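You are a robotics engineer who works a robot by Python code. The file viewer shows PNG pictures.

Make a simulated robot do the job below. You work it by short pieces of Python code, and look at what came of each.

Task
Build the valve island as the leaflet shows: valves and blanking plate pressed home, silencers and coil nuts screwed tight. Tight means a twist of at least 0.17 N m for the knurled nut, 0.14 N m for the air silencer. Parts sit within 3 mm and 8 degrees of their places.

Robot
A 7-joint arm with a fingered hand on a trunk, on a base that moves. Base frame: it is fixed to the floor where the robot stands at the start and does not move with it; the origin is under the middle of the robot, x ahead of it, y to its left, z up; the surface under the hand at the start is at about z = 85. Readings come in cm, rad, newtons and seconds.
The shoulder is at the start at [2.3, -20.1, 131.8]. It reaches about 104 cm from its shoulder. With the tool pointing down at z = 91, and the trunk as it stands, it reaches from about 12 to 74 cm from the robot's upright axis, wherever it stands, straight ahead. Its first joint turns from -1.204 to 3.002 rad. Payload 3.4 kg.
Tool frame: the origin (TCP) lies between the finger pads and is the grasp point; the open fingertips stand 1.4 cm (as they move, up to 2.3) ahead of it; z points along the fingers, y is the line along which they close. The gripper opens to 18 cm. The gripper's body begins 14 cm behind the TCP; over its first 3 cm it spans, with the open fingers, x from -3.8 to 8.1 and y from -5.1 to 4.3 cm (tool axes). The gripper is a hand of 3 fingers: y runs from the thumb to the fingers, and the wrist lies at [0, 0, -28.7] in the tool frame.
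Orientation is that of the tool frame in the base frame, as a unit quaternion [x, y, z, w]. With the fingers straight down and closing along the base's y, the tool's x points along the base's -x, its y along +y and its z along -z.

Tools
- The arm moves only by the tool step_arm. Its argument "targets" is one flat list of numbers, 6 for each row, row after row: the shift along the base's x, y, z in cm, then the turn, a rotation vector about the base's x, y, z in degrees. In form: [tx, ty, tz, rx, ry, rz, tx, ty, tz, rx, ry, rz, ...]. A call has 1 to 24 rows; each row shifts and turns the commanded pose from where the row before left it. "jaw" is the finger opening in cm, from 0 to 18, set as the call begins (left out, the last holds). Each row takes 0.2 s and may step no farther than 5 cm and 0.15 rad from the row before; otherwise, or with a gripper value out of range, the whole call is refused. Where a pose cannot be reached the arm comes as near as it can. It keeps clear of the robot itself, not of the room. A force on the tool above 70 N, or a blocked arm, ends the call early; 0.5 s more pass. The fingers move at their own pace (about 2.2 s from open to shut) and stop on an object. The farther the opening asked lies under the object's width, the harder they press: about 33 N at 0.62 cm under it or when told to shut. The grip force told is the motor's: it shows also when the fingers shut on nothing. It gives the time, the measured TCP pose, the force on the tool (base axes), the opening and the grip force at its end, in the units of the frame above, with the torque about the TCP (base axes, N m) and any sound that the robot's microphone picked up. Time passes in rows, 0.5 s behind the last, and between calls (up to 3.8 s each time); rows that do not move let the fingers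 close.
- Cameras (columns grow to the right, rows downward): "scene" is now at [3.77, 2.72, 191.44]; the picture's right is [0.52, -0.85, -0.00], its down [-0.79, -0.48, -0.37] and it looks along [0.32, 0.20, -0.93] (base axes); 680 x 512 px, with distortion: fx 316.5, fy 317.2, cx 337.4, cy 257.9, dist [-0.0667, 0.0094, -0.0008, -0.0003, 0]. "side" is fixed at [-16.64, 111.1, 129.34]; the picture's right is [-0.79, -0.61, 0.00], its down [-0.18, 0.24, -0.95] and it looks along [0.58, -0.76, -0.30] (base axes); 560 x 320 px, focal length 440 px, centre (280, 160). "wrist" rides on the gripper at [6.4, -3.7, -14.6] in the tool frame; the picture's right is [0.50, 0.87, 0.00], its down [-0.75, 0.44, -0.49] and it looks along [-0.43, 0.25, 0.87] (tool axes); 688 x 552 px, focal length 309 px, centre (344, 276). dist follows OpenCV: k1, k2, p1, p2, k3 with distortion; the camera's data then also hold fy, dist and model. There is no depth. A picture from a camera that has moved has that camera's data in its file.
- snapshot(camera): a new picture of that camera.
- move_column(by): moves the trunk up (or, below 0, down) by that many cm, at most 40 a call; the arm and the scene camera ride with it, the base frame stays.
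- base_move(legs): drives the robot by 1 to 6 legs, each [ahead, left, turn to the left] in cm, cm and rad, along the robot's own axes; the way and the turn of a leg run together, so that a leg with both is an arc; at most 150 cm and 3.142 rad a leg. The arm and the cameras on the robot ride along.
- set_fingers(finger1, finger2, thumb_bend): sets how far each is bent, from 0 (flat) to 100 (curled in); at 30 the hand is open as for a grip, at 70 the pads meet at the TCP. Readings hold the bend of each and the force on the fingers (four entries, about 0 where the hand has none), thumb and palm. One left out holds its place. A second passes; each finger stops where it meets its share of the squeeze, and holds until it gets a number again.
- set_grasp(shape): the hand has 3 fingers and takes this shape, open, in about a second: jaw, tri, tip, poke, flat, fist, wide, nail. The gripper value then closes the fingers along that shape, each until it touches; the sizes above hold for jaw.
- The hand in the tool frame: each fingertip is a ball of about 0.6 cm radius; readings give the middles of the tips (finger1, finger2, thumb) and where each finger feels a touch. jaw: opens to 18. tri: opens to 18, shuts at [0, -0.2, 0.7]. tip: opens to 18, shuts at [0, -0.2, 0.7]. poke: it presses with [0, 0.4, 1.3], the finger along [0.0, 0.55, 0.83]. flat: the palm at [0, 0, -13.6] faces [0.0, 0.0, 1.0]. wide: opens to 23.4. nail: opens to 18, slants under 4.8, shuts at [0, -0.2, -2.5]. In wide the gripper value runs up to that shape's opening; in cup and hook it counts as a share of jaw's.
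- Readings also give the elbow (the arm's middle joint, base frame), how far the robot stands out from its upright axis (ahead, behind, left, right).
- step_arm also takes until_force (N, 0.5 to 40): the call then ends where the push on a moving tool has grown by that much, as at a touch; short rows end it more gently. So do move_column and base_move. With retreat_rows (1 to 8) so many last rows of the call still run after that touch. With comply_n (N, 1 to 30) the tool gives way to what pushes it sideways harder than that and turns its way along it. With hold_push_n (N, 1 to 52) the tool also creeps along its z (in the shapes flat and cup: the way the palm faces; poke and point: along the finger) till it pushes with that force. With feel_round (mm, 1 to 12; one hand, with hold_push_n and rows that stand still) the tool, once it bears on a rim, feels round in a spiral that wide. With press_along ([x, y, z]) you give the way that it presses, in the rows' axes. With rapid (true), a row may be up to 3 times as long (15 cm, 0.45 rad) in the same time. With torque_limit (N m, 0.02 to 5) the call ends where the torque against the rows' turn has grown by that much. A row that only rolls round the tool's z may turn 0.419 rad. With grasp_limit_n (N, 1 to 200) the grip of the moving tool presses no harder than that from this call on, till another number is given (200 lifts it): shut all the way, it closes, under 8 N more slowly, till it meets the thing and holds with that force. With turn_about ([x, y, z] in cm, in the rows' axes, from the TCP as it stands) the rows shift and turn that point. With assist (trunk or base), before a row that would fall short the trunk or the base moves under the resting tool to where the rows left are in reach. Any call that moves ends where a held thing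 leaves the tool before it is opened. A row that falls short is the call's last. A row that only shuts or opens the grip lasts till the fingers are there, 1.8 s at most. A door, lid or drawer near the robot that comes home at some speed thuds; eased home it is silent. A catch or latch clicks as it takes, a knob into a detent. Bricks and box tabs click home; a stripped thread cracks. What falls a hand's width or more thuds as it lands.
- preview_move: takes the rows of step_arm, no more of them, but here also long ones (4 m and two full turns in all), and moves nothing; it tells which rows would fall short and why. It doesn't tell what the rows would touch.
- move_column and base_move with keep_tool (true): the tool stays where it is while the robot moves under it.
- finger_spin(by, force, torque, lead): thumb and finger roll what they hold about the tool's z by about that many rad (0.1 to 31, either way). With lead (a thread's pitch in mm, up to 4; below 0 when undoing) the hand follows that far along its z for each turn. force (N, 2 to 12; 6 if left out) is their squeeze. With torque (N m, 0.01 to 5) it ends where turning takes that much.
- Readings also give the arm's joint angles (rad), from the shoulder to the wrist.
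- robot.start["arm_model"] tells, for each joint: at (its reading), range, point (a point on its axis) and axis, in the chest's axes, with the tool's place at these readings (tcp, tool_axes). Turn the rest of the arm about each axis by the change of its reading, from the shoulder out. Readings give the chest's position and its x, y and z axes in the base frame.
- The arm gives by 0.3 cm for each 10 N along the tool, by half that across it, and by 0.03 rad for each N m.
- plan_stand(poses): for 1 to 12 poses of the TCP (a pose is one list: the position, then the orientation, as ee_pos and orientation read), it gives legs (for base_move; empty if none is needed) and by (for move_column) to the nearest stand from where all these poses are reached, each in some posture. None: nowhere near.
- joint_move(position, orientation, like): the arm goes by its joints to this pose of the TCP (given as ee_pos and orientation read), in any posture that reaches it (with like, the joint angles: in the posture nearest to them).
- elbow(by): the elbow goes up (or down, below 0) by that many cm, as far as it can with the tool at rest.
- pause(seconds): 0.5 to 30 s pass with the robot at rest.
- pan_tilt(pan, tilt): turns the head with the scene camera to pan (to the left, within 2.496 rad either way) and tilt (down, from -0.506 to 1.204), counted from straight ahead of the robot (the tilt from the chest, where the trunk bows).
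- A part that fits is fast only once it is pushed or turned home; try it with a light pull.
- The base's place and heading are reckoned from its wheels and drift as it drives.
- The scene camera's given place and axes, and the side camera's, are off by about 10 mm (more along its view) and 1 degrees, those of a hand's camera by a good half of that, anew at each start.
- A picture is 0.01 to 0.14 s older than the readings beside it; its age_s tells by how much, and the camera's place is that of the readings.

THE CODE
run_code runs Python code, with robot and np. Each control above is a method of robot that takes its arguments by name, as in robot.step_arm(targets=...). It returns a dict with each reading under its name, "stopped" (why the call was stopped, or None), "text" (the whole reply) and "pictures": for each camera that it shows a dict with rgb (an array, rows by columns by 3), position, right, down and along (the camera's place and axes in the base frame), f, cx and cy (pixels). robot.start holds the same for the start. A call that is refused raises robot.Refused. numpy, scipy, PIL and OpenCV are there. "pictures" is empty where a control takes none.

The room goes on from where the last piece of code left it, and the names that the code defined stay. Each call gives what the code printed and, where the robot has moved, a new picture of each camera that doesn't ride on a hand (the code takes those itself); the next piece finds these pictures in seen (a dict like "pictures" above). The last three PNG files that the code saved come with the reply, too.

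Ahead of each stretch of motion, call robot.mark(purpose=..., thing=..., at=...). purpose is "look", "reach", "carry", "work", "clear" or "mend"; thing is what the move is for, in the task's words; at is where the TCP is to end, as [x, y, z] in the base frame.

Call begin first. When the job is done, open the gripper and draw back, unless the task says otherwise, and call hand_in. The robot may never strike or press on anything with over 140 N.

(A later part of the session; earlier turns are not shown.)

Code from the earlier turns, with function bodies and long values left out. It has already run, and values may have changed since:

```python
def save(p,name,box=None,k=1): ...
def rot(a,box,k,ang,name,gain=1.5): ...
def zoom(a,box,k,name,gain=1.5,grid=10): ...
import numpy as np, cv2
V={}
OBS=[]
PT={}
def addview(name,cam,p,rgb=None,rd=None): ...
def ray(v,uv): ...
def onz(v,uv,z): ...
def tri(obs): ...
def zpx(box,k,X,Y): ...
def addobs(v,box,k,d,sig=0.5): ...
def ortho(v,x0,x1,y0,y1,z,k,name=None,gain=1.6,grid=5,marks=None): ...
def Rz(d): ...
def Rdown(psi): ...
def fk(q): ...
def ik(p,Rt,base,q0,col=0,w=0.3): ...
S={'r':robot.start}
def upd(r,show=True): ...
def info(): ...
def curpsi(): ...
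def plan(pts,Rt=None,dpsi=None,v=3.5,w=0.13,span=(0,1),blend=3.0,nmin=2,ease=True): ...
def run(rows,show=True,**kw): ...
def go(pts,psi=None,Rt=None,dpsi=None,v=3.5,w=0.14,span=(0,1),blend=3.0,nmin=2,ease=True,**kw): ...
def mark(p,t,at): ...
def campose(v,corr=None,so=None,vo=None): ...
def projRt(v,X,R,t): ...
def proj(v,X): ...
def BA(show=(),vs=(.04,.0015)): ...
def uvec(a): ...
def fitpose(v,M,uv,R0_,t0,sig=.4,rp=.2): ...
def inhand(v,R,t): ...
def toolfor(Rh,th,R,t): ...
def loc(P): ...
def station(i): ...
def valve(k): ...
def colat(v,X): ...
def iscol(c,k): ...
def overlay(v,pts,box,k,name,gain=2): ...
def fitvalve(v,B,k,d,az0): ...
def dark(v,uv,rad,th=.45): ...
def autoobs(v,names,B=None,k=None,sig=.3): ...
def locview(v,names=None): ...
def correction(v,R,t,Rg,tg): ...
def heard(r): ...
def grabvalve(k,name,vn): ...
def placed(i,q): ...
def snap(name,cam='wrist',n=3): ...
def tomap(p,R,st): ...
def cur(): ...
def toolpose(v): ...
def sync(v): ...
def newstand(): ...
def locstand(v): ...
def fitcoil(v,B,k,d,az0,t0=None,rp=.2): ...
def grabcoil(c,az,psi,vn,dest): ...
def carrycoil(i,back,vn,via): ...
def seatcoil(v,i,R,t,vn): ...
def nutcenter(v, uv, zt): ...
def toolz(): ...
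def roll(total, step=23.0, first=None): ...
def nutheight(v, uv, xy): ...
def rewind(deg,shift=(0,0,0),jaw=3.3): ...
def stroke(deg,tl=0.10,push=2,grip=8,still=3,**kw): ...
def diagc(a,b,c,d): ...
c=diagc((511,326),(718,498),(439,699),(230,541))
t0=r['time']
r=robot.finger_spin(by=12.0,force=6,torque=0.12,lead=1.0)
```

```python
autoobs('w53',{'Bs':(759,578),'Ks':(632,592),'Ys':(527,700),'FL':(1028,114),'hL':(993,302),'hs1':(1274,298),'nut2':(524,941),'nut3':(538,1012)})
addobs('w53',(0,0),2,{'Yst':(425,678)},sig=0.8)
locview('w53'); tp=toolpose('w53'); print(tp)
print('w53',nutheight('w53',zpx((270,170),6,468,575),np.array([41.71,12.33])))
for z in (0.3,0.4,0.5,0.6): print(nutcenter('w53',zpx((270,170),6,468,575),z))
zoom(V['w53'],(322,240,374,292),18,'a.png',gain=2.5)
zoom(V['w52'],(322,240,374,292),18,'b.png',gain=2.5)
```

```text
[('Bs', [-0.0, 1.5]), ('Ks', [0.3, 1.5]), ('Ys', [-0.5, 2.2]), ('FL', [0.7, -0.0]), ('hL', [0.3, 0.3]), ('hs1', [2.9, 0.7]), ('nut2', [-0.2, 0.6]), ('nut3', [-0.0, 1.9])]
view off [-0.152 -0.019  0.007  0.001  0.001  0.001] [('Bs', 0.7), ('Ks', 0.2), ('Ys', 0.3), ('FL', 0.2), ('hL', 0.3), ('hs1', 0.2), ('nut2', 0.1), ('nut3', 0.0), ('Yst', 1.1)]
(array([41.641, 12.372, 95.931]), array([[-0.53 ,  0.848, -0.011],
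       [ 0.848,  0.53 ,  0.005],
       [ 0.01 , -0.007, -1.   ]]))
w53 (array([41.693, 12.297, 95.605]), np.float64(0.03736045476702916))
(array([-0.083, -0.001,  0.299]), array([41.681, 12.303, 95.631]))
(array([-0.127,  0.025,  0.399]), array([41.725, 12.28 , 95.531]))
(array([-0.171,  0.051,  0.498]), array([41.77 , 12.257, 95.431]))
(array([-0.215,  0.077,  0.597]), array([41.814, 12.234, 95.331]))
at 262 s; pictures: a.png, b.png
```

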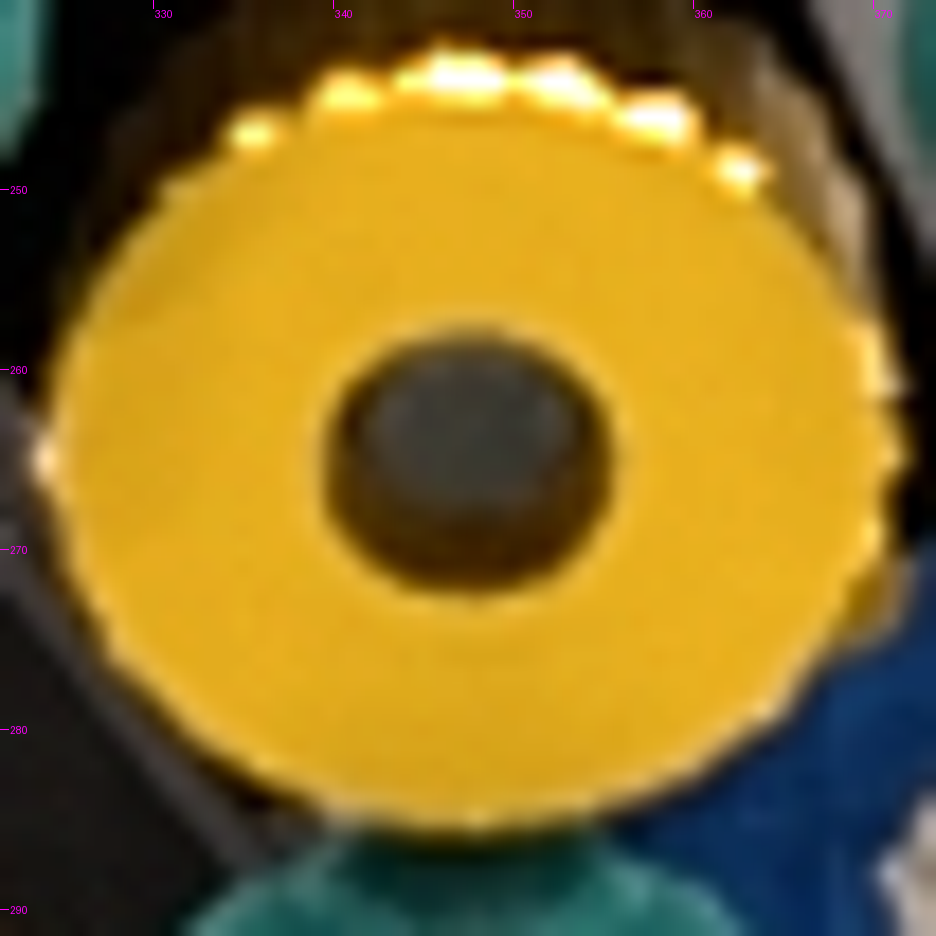

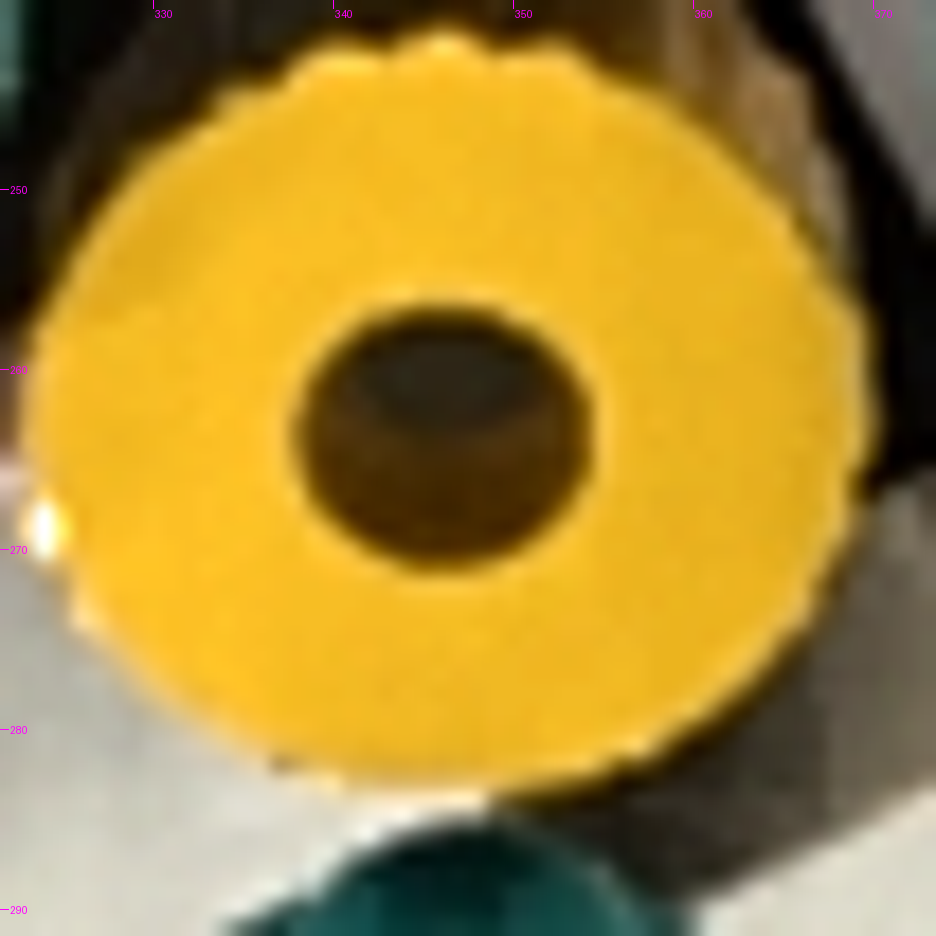

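```python
def stroke(deg,tl=0.10,push=2,grip=8,still=1,step=23,**kw):
    rows=[[0,0,0,0,0,0]]*still+roll(deg,step)
    return run(rows,jaw=0,grasp_limit_n=grip,hold_push_n=push,torque_limit=tl,**kw)
r=run([[0.06,-0.03,0.05,0,0,0]]+roll(-190),jaw=3.3)
r=stroke(300,tl=0.12,step=15); info(); print(r['text'])
snap('w54'); zoom(V['w54'],(270,170,430,330),6,'a.png',gain=1.6)
```

```text
t 264.8 pos [41.84, 12.28, 95.93] psi 132.20 z [ 0.008  0.003 -1.   ] F [0.8, 0.6, -0.3] M [0.0, -0.01, -0.06] gap 3.23 gf 0.1 stopped None
t 267.6 pos [41.46, 11.98, 96.14] psi 96.00 z [-0.007 -0.005 -1.   ] F [-1.3, -2.1, 2.0] M [0.04, 0.09, 0.07] gap 2.02 gf 8.4 stopped stopped in row 5: the torque grew by the amount asked; the commanded pose is now the measured one
q [1.115, 0.918, -1.279, 2.314, 1.309, -1.702, -1.899] elbow [23.92, -19.43, 121.24] base [-2.23, 29.19, 0.003] out [50.7, 27.6, 26.3, 57.0] trunk [-42.7, 11.5]
tips [[0.86, 0.82, 0.59], [-1.16, 1.51, 0.68], [0.0, -1.7, 0.7]] ff [3.3, 12.4, 0.0, 0.1, 12.1, 0.1] bend [68.0, 65.0, 65.0]
time: 267.6
ee_pos: [41.46, 11.98, 96.14]
orientation: [0.743, -0.669, -0.001, 0.004]
wrist_force: [-1.3, -2.1, 2.0]
moment: [0.04, 0.09, 0.07]
finger_gap: 2.02
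grasp_force: 8.4
shape: tip
bend: [68.0, 65.0, 65.0]
finger forces: [3.3, 12.4, 0.0, 0.1, 12.1, 0.1]
fingertips: [[0.86, 0.82, 0.59], [-1.16, 1.51, 0.68], [0.0, -1.7, 0.7]]
touch: [[0.61, 0.45, 0.64], [-1.28, 1.18, 1.46], [-0.12, -1.3, 0.72]]
joint angles: [1.115, 0.918, -1.279, 2.314, 1.309, -1.702, -1.899]
elbow: [23.92, -19.43, 121.24]
joints allow a turn about the tool's z of: [4.887, -1.047]
trunk travel left (down, up): [-42.7, 11.5]
robot x, y, heading: [-2.23, 29.19, 0.003]
stands out: [50.7, 27.6, 26.3, 57.0]
chest position: [-1.64, 28.48, 132.09]
chest axes: [[0.9999, 0.0088, -0.0102], [-0.0087, 0.9999, 0.005], [0.0103, -0.0049, 0.9999]]
head pan, tilt: [0.548, 1.187]
stopped in row 5: the torque grew by the amount asked; the commanded pose is now the measured one
at 268 s; pictures: scene, side, a.png
```

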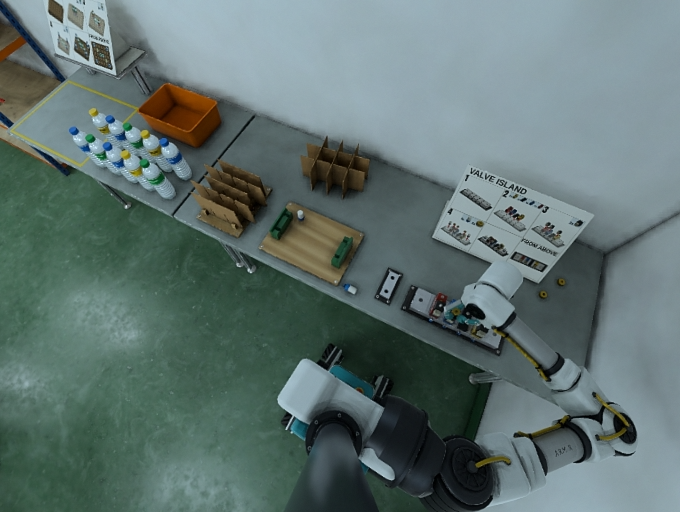

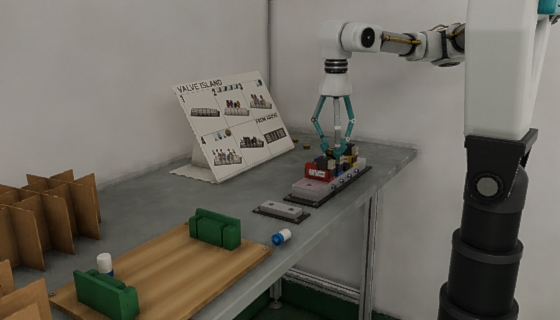

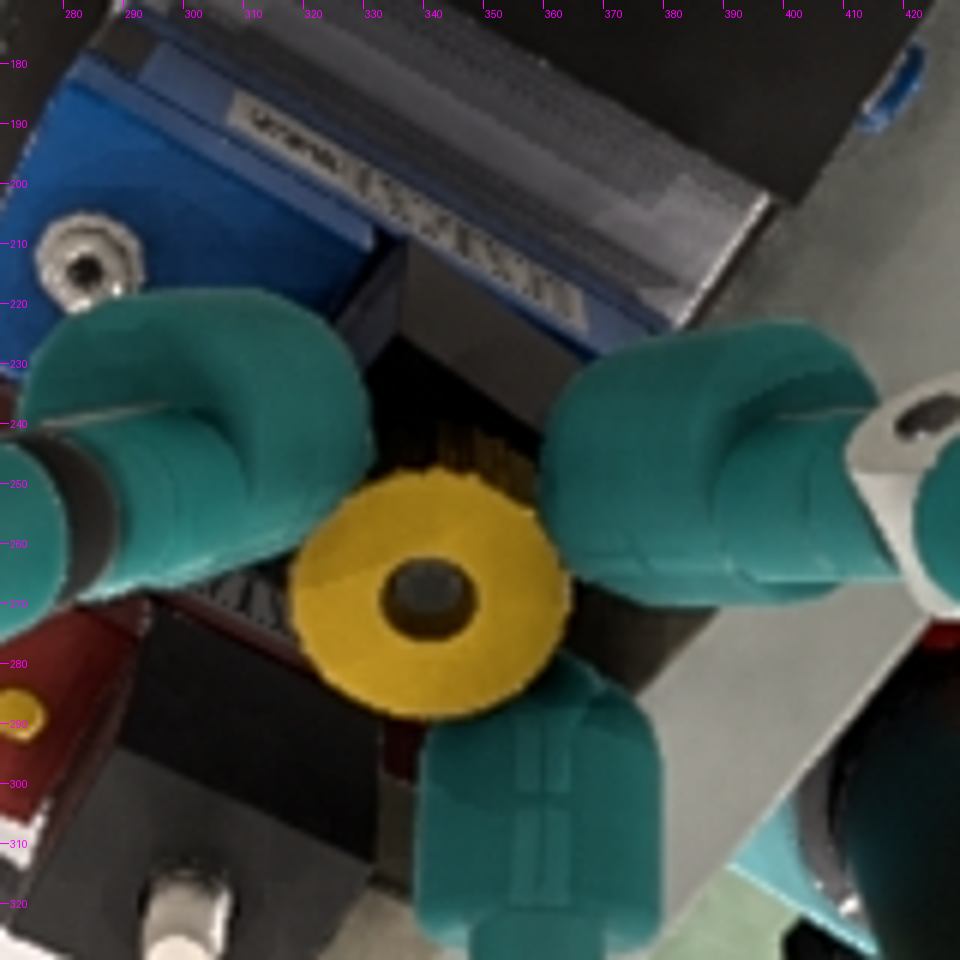

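```python
save(V['w54'],'a.png',k=2)
for n in ['Bs','Ks','Ys','Rs','hL','hR','BR','FR','BL','FL','Yst','Rst']:
    print(n,np.round(2*(proj(V['w54'],np.array(PT[n]))+.5),0))
```

```text
Bs [573. 428.]
Ks [682. 273.]
Ys [771.  52.]
Rs [505. 558.]
hL [538. 635.]
hR [966. -83.]
BR [ 910. -330.]
FR [1127. -103.]
BL [439. 620.]
FL [590. 687.]
Yst [946. 151.]
Rst [604. 656.]
at 268 s; pictures: a.png
```

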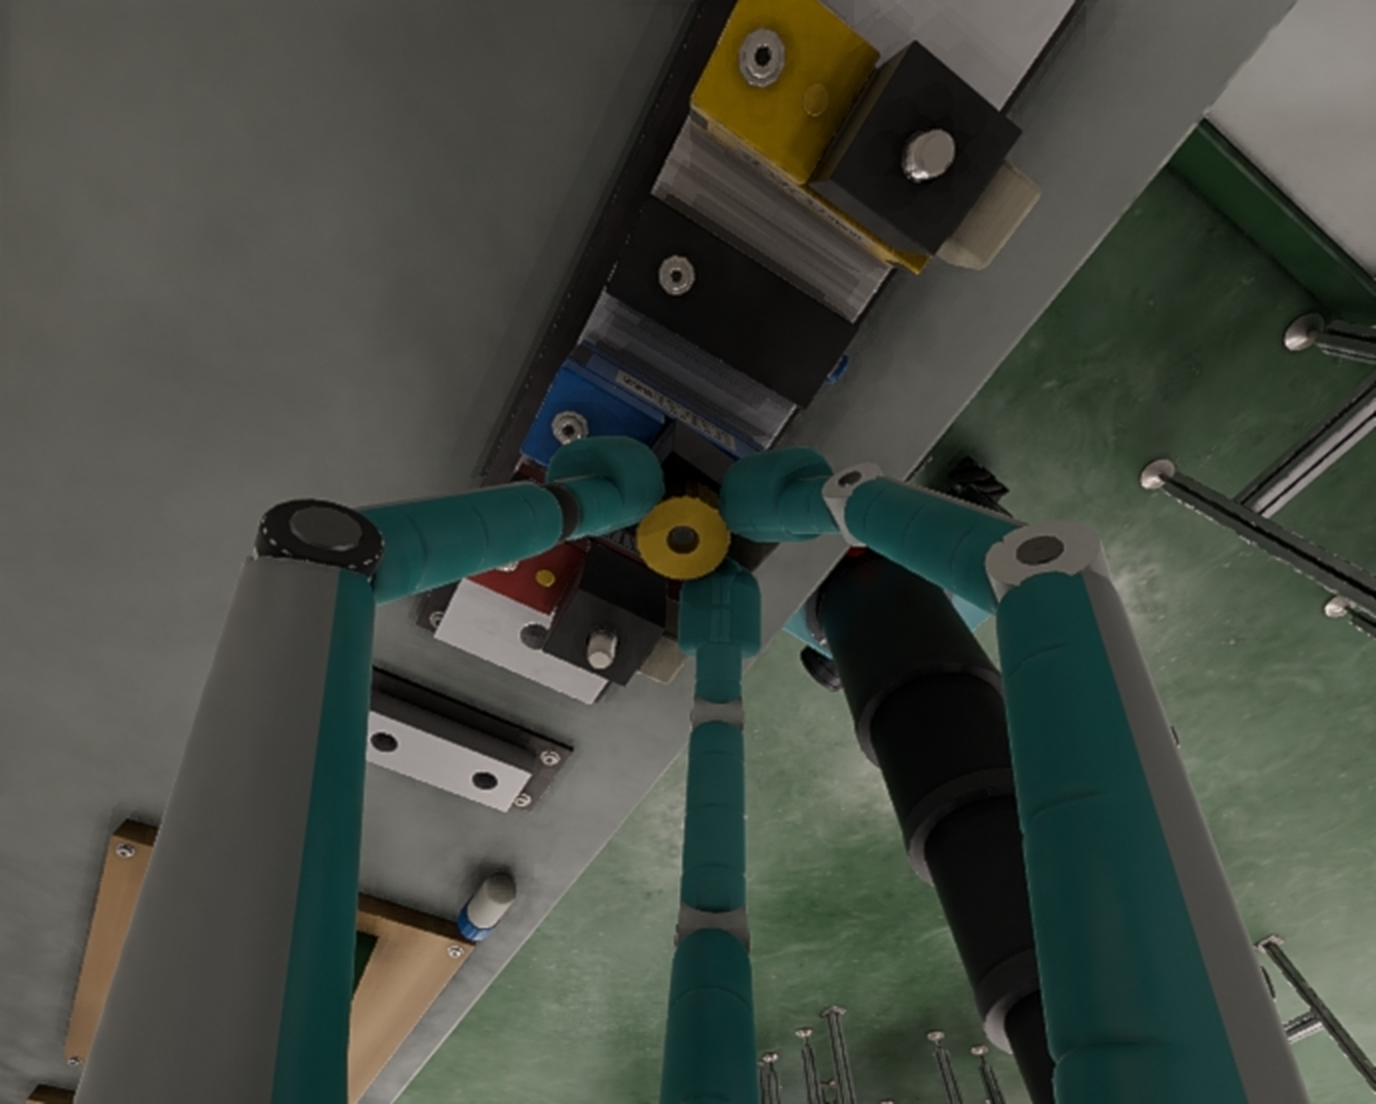

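```python
autoobs('w54',{'Bs':(569,428),'Ks':(676,275),'Ys':(762,57),'hofar':(383,741),'honear':(484,779),'bds3':(455,951),'bds':(125,850)})
addobs('w54',(0,0),2,{'Yst':(934,150),'Rst':(599,658)},sig=0.7)
locview('w54'); tp=toolpose('w54'); print(tp)
print('w54',nutheight('w54',zpx((270,170),6,429,599),np.array([41.71,12.33])))
zoom(V['w54'],(215,425,275,485),14,'a.png',gain=1.8)
zoom(V['w48'],(0,310,80,365),12,'b.png',gain=1.8)
zoom(V['w47'],(20,295,100,350),12,'c.png',gain=1.8)
```

```text
[('Bs', [-0.1, 1.4]), ('Ks', [0.3, 0.8]), ('Ys', [0.4, -0.2]), ('hofar', [0.6, 0.7]), ('honear', [0.4, 0.9]), ('bds3', [0.7, -0.8]), ('bds', [0.8, -1.3])]
view off [-0.131 -0.241 -0.015  0.004 -0.003 -0.002] [('Bs', 0.4), ('Ks', 0.3), ('Ys', 0.1), ('hofar', 0.9), ('honear', 0.8), ('bds3', 0.5), ('bds', 0.9), ('Yst', 3.4), ('Rst', 0.3)]
(array([41.579, 11.831, 95.896]), array([[ 0.097, -0.995, -0.004],
       [-0.995, -0.097, -0.001],
       [ 0.   ,  0.004, -1.   ]]))
w54 (array([41.696, 12.321, 95.559]), np.float64(0.01648974078488801))
at 268 s; pictures: a.png, b.png, c.png
```

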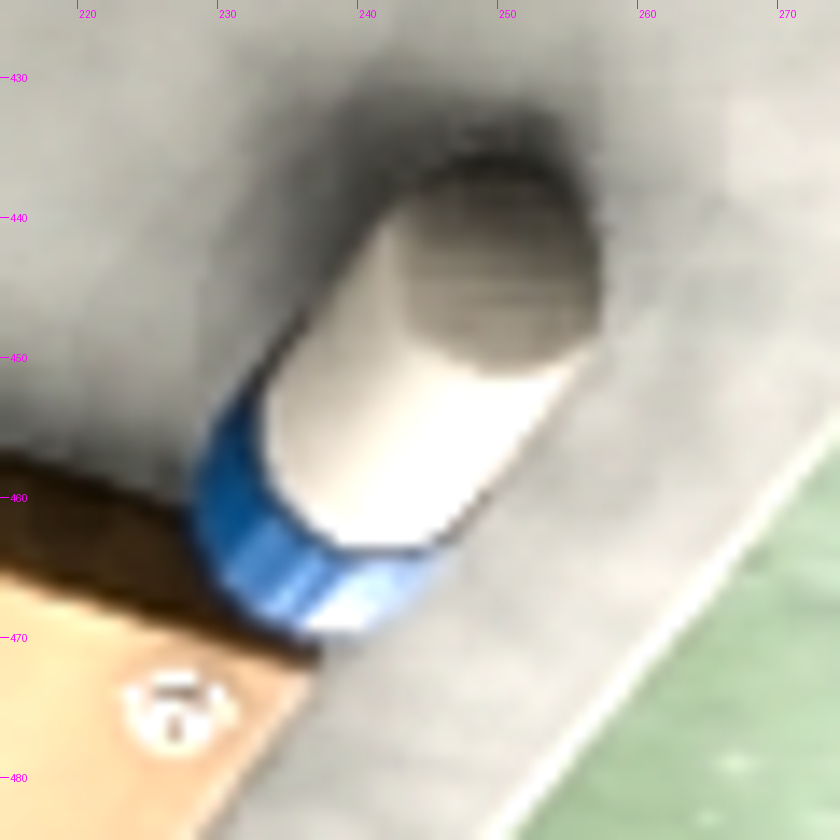

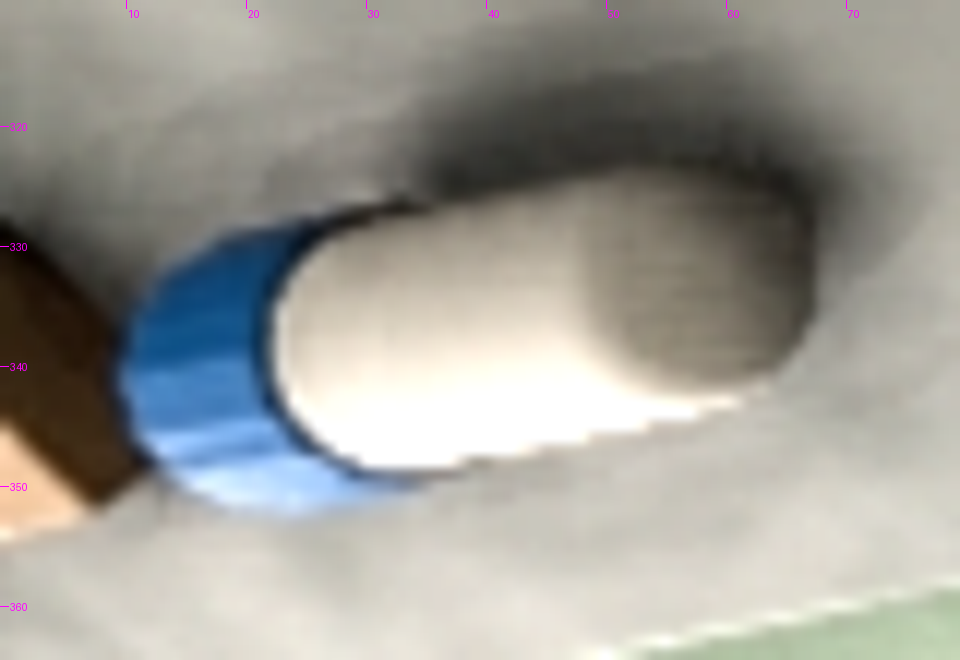

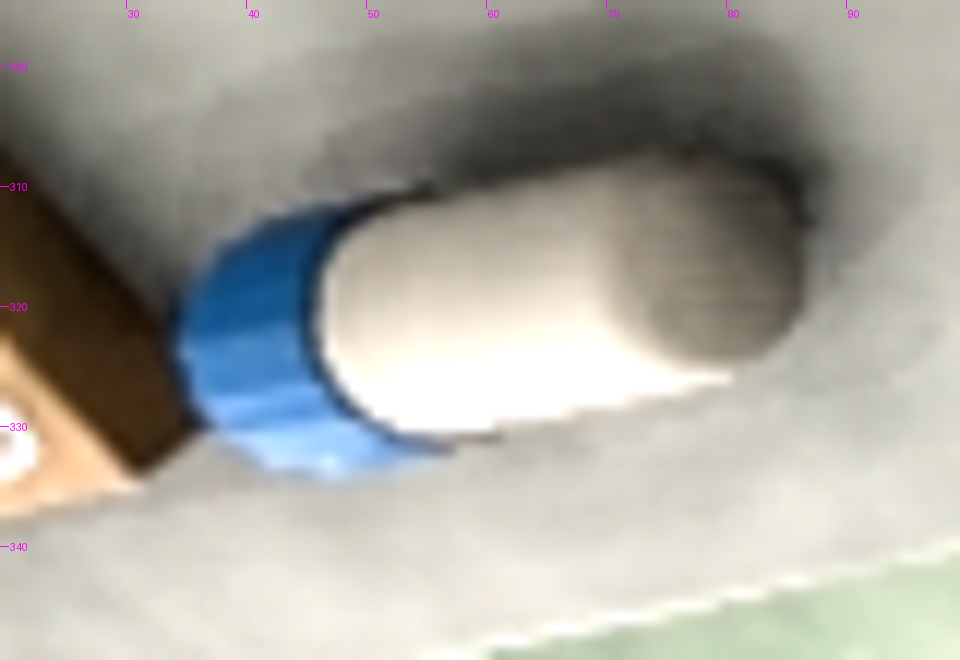

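```python
mark('mend','knurled nut',[41.65,12.45,96.3])
rows=[[0,0.05,0.1,0,0,0],[0.05,0.2,0.1,0,0,8],[0.05,0.2,0.03,0,0,8],[0.02,0.03,0,0,0,8],[0,0,0,0,0,8],[0,0,0,0,0,4]]
r=run(rows,jaw=3.4); info()
snap('w55'); zoom(V['w55'],(270,170,430,330),6,'b.png',gain=1.6); save(V['w55'],'a.png',k=2)
def autoloc(v,names=('Bs','Ks','Ys','Rs','hL','hR','BR','FR','BL','FL','hs1','hs2','hs4','hofar','honear','bds3','bds')):
    vv=V[v]; im=vv['rgb'].astype(float); d={}
    for n in names:
        u=proj(vv,np.array(PT[n]))
        if not(8<u[0]<680 and 8<u[1]<544): continue
        if (np.array(PT[n])-vv['position'])@vv['along']<3 and False: continue
        x,y=int(round(u[0])),int(round(u[1]))
        pa=im[max(y-7,0):y+8,max(x-7,0):x+8]
        teal=((pa[...,1]>pa[...,0]*1.5)&(pa[...,1]>pa[...,2]*0.85)&(pa[...,1]>30)).mean()
        if teal>0.05: continue
        d[n]=None
    return d
print(autoloc('w55'))
```

```text
t 269.4 pos [41.82, 12.75, 96.25] psi 132.61 z [-0.002  0.001 -1.   ] F [0.3, 0.2, 0.5] M [-0.02, -0.02, 0.02] gap 3.43 gf 0.1 stopped None
q [1.15, 0.913, -1.312, 2.311, 1.316, -1.684, -2.525] elbow [24.39, -19.25, 121.9] base [-2.23, 29.2, 0.003] out [53.4, 27.6, 26.3, 56.7] trunk [-42.7, 11.5]
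tips [[2.01, 1.24, 0.75], [-2.01, 1.2, 0.84], [-0.03, -2.32, 0.64]] ff [0.0, 0.0, 0.0, 0.0, 0.0, 0.0] bend [62.0, 62.0, 62.0]
{'Bs': None, 'Ks': None, 'Ys': None, 'Rs': None, 'hR': None, 'BR': None, 'FR': None, 'BL': None, 'FL': None, 'hs1': None, 'hs2': None, 'hs4': None, 'hofar': None, 'honear': None, 'bds3': None}
at 269 s; pictures: scene, side, b.png, a.png
```

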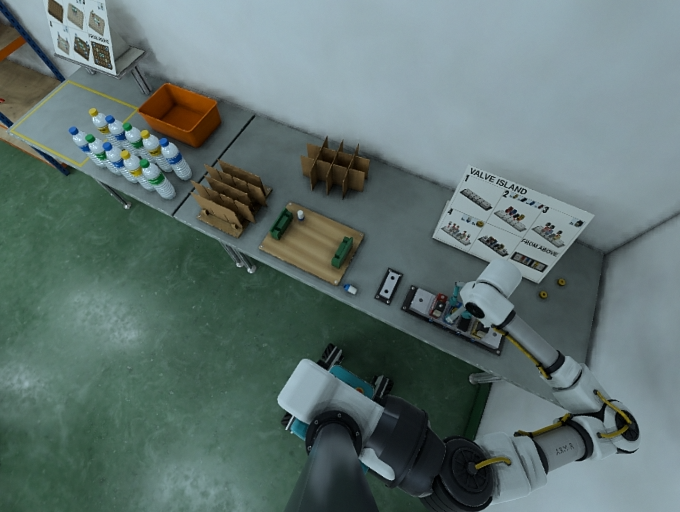

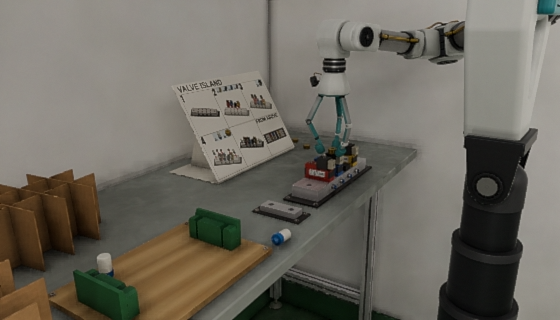

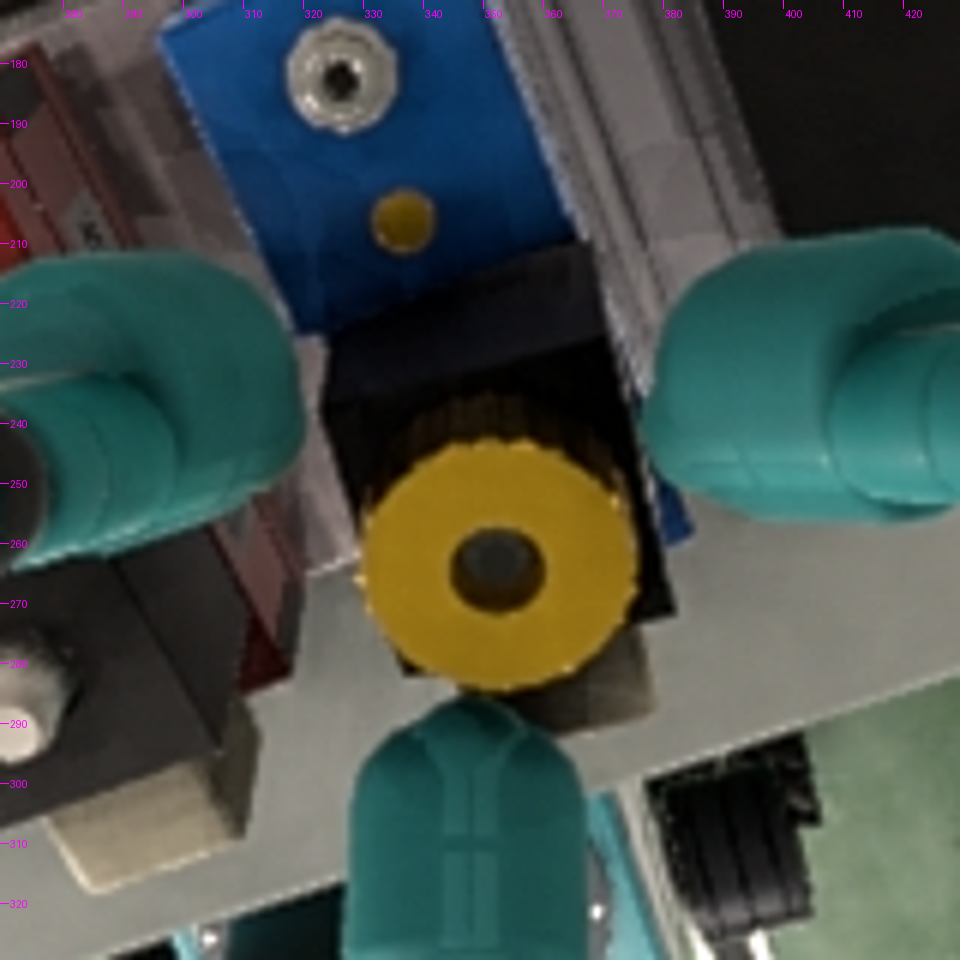

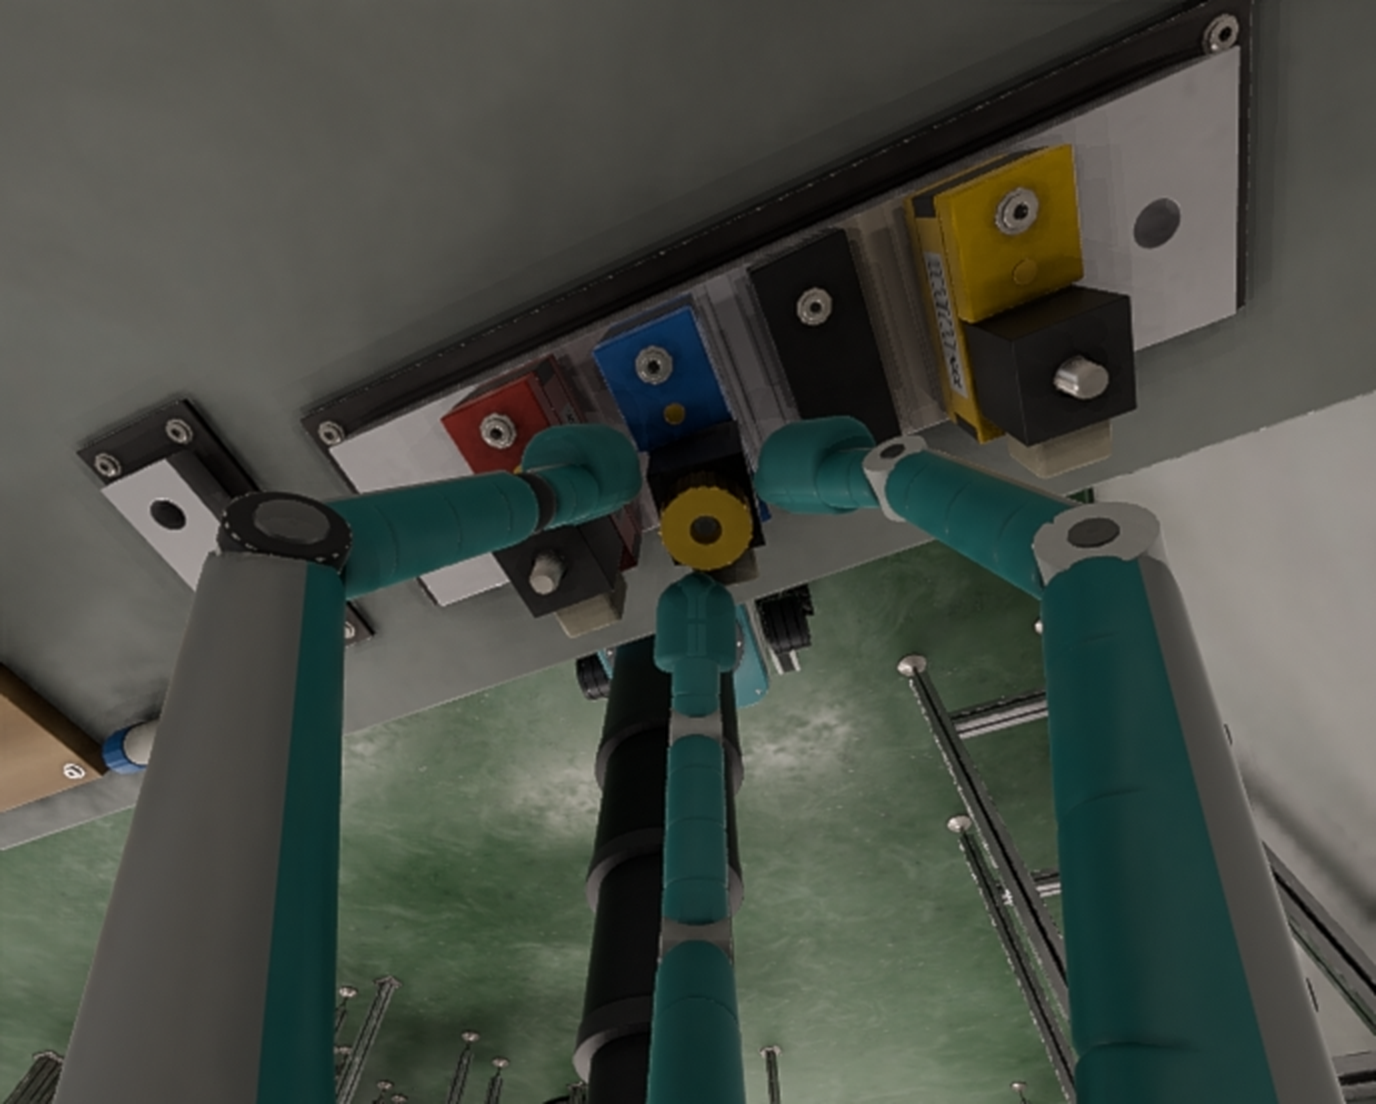

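```python
autoobs('w55',{'Bs':(654,366),'Ks':(815,306),'Ys':(1019,210),'Rs':(498,430),'hR':(1157,222),'BR':(1222,34),'BL':(330,432),'hs1':(179,431),'hs2':(106,466),'hofar':(168,514),'bds3':(73,771)})
locview('w55'); tp=toolpose('w55'); print(tp)
print('w55',nutheight('w55',zpx((270,170),6,497,570),np.array([41.71,12.33])))
zoom(V['w55'],(305,195,395,305),9,'a.png',gain=3.5)
zoom(V['w52'],(305,195,395,305),9,'b.png',gain=3.5)
```

```text
[('Bs', [-0.3, 0.7]), ('Ks', [0.3, 0.9]), ('Ys', [0.8, 1.1]), ('Rs', [-0.9, 2.0]), ('hR', [-0.0, 1.0]), ('BR', [1.6, 0.2]), ('BL', [-0.4, 1.9]), ('hs1', [-1.6, 1.0]), ('hs2', [-0.8, 0.6]), ('hofar', [0.1, 0.5]), ('bds3', [1.4, -0.8])]
view off [ 0.022 -0.141 -0.001  0.001  0.002 -0.   ] [('Bs', 0.4), ('Ks', 0.1), ('Ys', 0.4), ('Rs', 0.3), ('hR', 0.4), ('BR', 0.7), ('BL', 0.9), ('hs1', 0.1), ('hs2', 0.7), ('hofar', 0.5), ('bds3', 1.5)]
(array([41.954, 12.483, 96.138]), array([[ 0.674, -0.739, -0.002],
       [-0.739, -0.674, -0.001],
       [-0.   ,  0.002, -1.   ]]))
w55 (array([41.71 , 12.331, 95.513]), np.float64(0.0011108295763468386))
at 269 s; pictures: a.png, b.png
```

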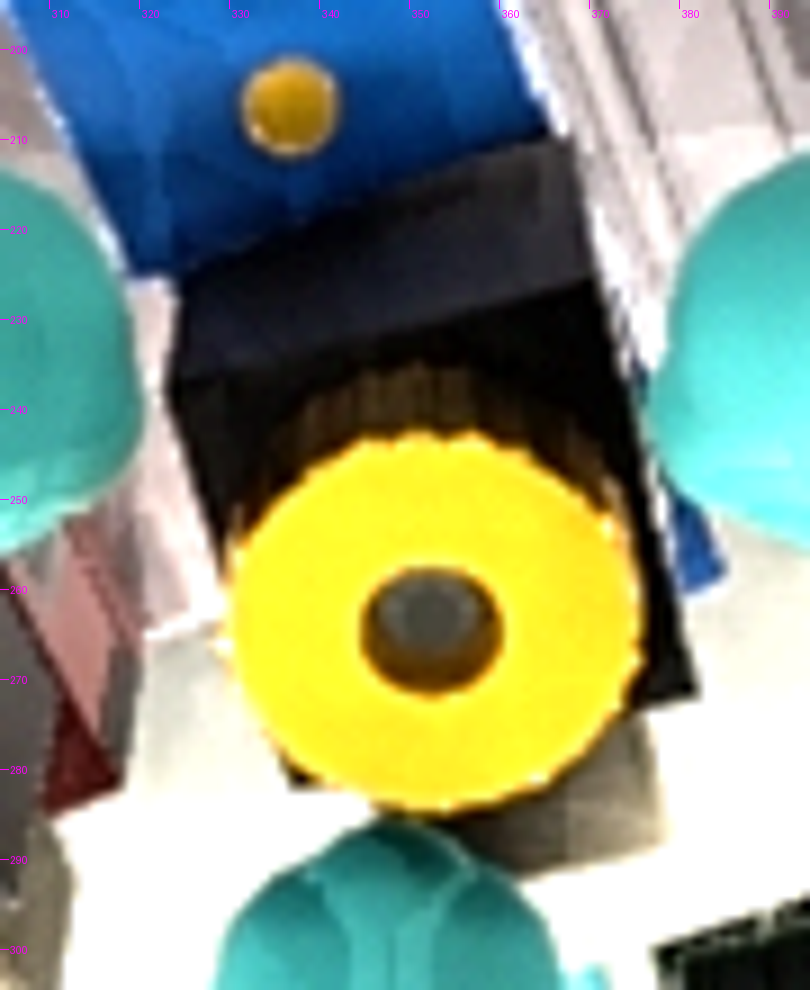

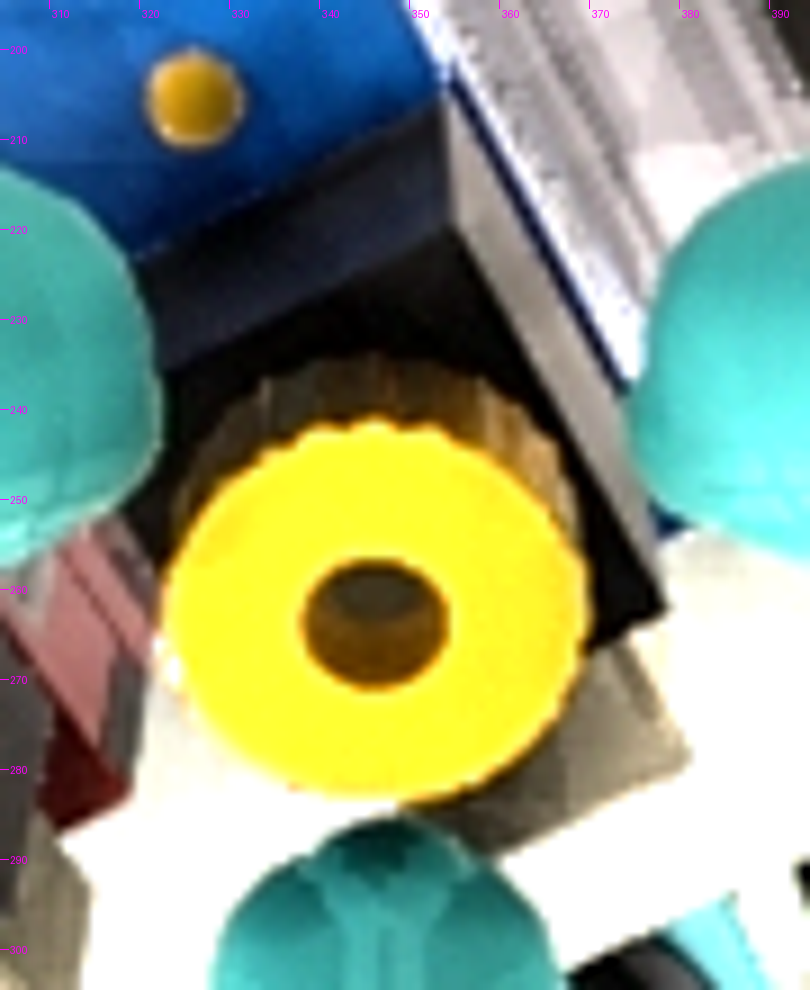

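```python
def az(a,b): d=b-a; return np.degrees(np.arctan2(d[1],d[0]))
P=[onz(V['w55'],zpx((305,195),9,*q),94.38) for q in [(165,385),(597,277),(699,699),(293,789)]]
print(np.round(P,2)); print(az(P[2],P[1]),az(P[3],P[0]),az(P[1],P[0])-90,az(P[2],P[3])-90)
P=[onz(V['w52'],zpx((305,195),9,*q),94.38) for q in [(170,370),(453,229),(668,608)]]
print(az(P[2],P[1]),az(P[1],P[0])-90)
# step edge of the valve
for q in [(128,277),(556,133)]:
    x=onz(V['w55'],zpx((305,195),9,*q),92.45); print(x,(x[:2]-[41.71,12.33])@uvec(4.95)[:2])
```

```text
[[43.24 13.55 94.38]
 [43.13 10.85 94.38]
 [40.15 10.96 94.38]
 [40.29 13.68 94.38]]
-2.145021809723952 -2.6600872339743087 -2.4074528597819977 -2.8191259959427555
5.035246268930621 3.318350660532303
[43.346 13.908 92.45 ] 1.766587141652406
[43.446 10.902 92.45 ] 1.6067416638433074
at 269 s; pictures: none, as the robot has not moved
```

```python
sync('w55')
mark('mend','coil',[41.6,12.55,94.8])
rows=[[-0.05,-0.03,0,0,0,-4.5],[-0.06,-0.04,0,0,0,-8.2],[-0.06,-0.04,0,0,0,-8.2],[-0.05,-0.03,0,0,0,-8.2],[0,0,0,0,0,-8.2],[0,0,-0.05,0,0,-7.5],[0,0,-0.35,0,0,0],[0,0,-0.45,0,0,0],[0,0,-0.4,0,0,0],[0,0,-0.2,0,0,0]]
r=run(rows,jaw=3.8,until_force=4); info()
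snap('w56'); zoom(V['w56'],(270,170,430,330),6,'b.png',gain=2.2); save(V['w56'],'a.png',k=2)
```

```text
t 271.8 pos [41.54, 12.38, 94.73] psi 87.73 z [ 0.001 -0.004 -1.   ] F [-0.7, 0.3, 0.0] M [-0.02, 0.04, 0.01] gap 3.78 gf 0.1 stopped None
q [1.077, 0.906, -1.276, 2.309, 1.269, -1.7, -1.756] elbow [23.97, -19.05, 120.18] base [-2.23, 29.2, 0.003] out [51.1, 27.6, 26.3, 56.6] trunk [-42.7, 11.5]
tips [[2.11, 1.32, 0.7], [-2.21, 1.38, 0.83], [-0.01, -2.61, 0.76]] ff [0.0, 0.5, 0.0, 0.0, 0.0, 0.0] bend [62.0, 62.0, 62.0]
at 272 s; pictures: scene, side, b.png, a.png
```

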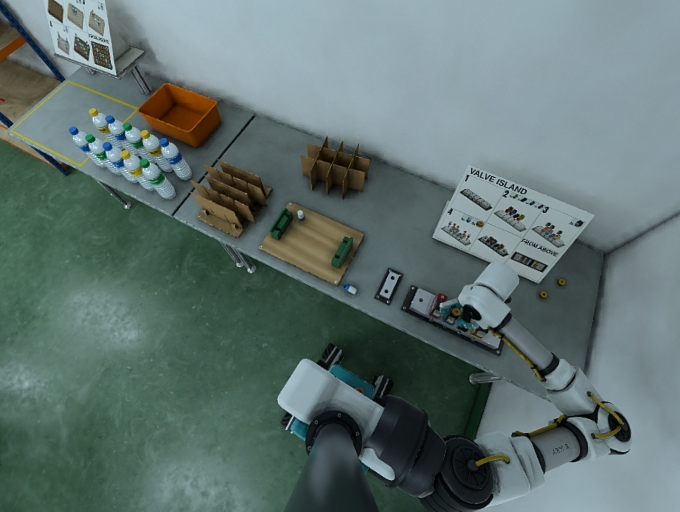

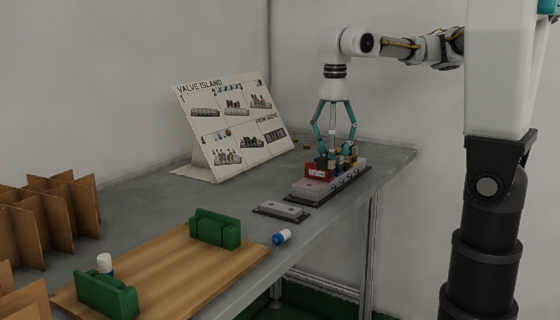

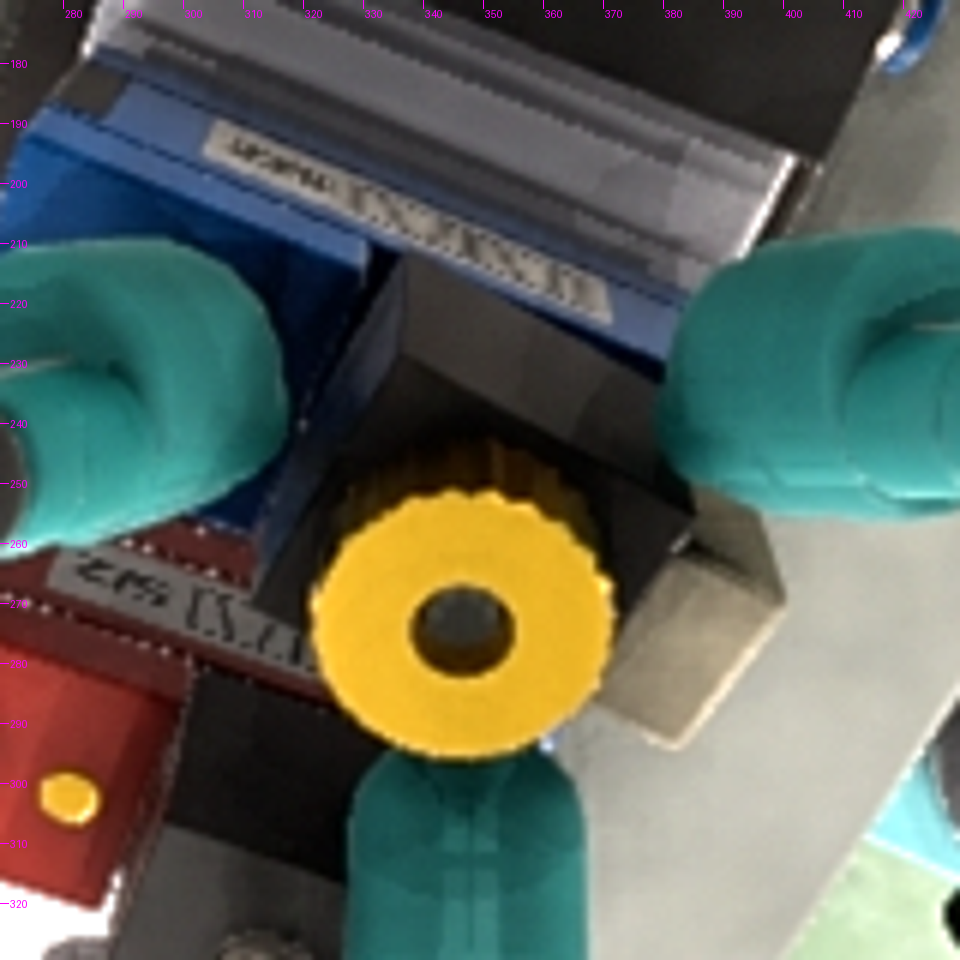

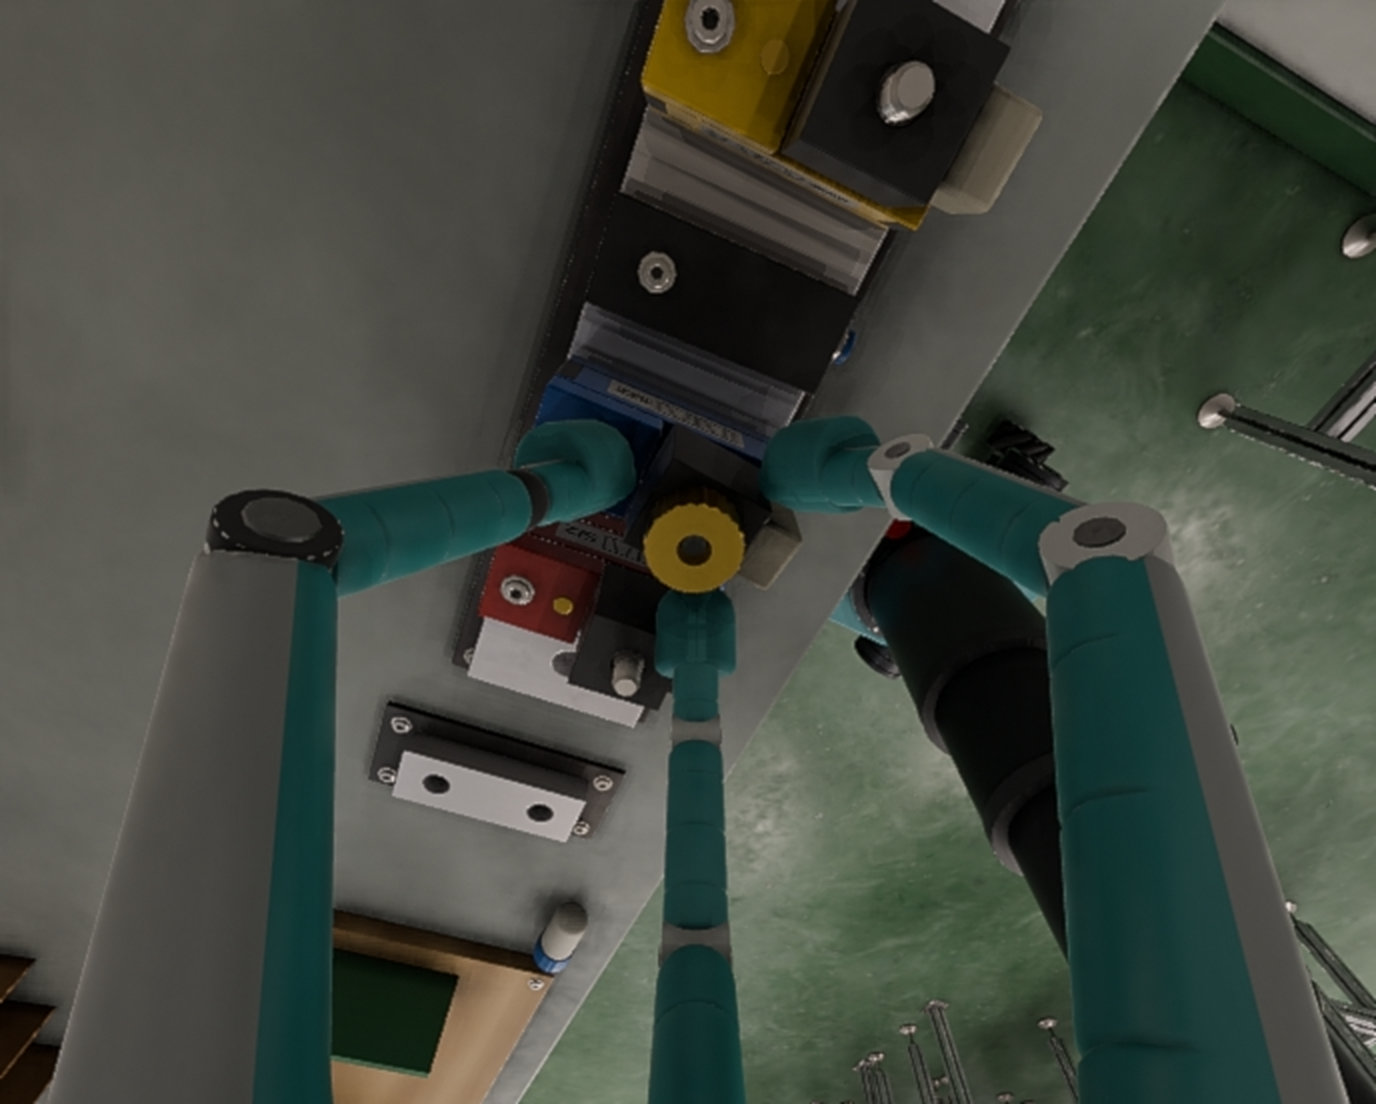

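```python
print(S['r']['text'][:700])
r=run([[0.05,0.03,0,0,0,0],[0,0,0,0,0,0]],jaw=0,grasp_limit_n=5); info(); print(r['text'][:700])
snap('w57'); zoom(V['w57'],(300,200,410,310),9,'b.png',gain=3); save(V['w57'],'a.png',k=2)
```

```text
time: 271.8
ee_pos: [41.54, 12.38, 94.73]
orientation: [-0.693, 0.721, -0.002, -0.001]
wrist_force: [-0.7, 0.3, 0.0]
moment: [-0.02, 0.04, 0.01]
finger_gap: 3.78
grasp_force: 0.1
shape: tip
bend: [62.0, 62.0, 62.0]
finger forces: [0.0, 0.5, 0.0, 0.0, 0.0, 0.0]
fingertips: [[2.11, 1.32, 0.7], [-2.21, 1.38, 0.83], [-0.01, -2.61, 0.76]]
touch: [-, [-3.33, 1.71, 0.15], -]
joint angles: [1.077, 0.906, -1.276, 2.309, 1.269, -1.7, -1.756]
elbow: [23.97, -19.05, 120.18]
joints allow a turn about the tool's z of: [4.887, -1.222]
trunk travel left (down, up): [-42.7, 11.5]
robot x, y, heading: [-2.23, 29.2, 0.003]
stands out: [51.1, 27.6, 26.3, 56.6]
chest position: [-1.44, 28.44, 132.19]
chest axes: 
t 272.9 pos [41.6, 12.6, 94.73] psi 87.73 z [ 0.001 -0.004 -1.   ] F [1.0, -0.2, -0.3] M [0.0, 0.04, 0.0] gap 2.97 gf 4.4 stopped None
q [1.075, 0.902, -1.278, 2.307, 1.264, -1.698, -1.754] elbow [24.2, -19.21, 120.34] base [-2.23, 29.2, 0.003] out [50.9, 27.6, 26.3, 56.5] trunk [-42.7, 11.5]
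tips [[1.94, 0.96, 0.64], [-1.66, 0.81, 0.67], [-0.01, -1.94, 0.63]] ff [4.4, 4.2, 0.0, 0.0, 4.1, 0.0] bend [63.0, 64.0, 64.0]
time: 272.9
ee_pos: [41.6, 12.6, 94.73]
orientation: [-0.693, 0.721, -0.002, -0.001]
wrist_force: [1.0, -0.2, -0.3]
moment: [0.0, 0.04, 0.0]
finger_gap: 2.97
grasp_force: 4.4
shape: tip
bend: [63.0, 64.0, 64.0]
finger forces: [4.4, 4.2, 0.0, 0.0, 4.1, 0.0]
fingertips: [[1.94, 0.96, 0.64], [-1.66, 0.81, 0.67], [-0.01, -1.94, 0.63]]
touch: [[1.42, 1.01, 0.67], [-1.31, 0.87, 0.75], [-0.08, -1.45, 0.72]]
joint angles: [1.075, 0.902, -1.278, 2.307, 1.264, -1.698, -1.754]
elbow: [24.2, -19.21, 120.34]
joints allow a turn about the tool's z of: [4.887, -1.222]
trunk travel left (down, up): [-42.7, 11.5]
robot x, y, heading: [-2.23, 29.2, 0.003]
stands out: [50.9, 27.6, 26.3, 56.5]
chest position: [
at 273 s; pictures: scene, side, b.png, a.png
```

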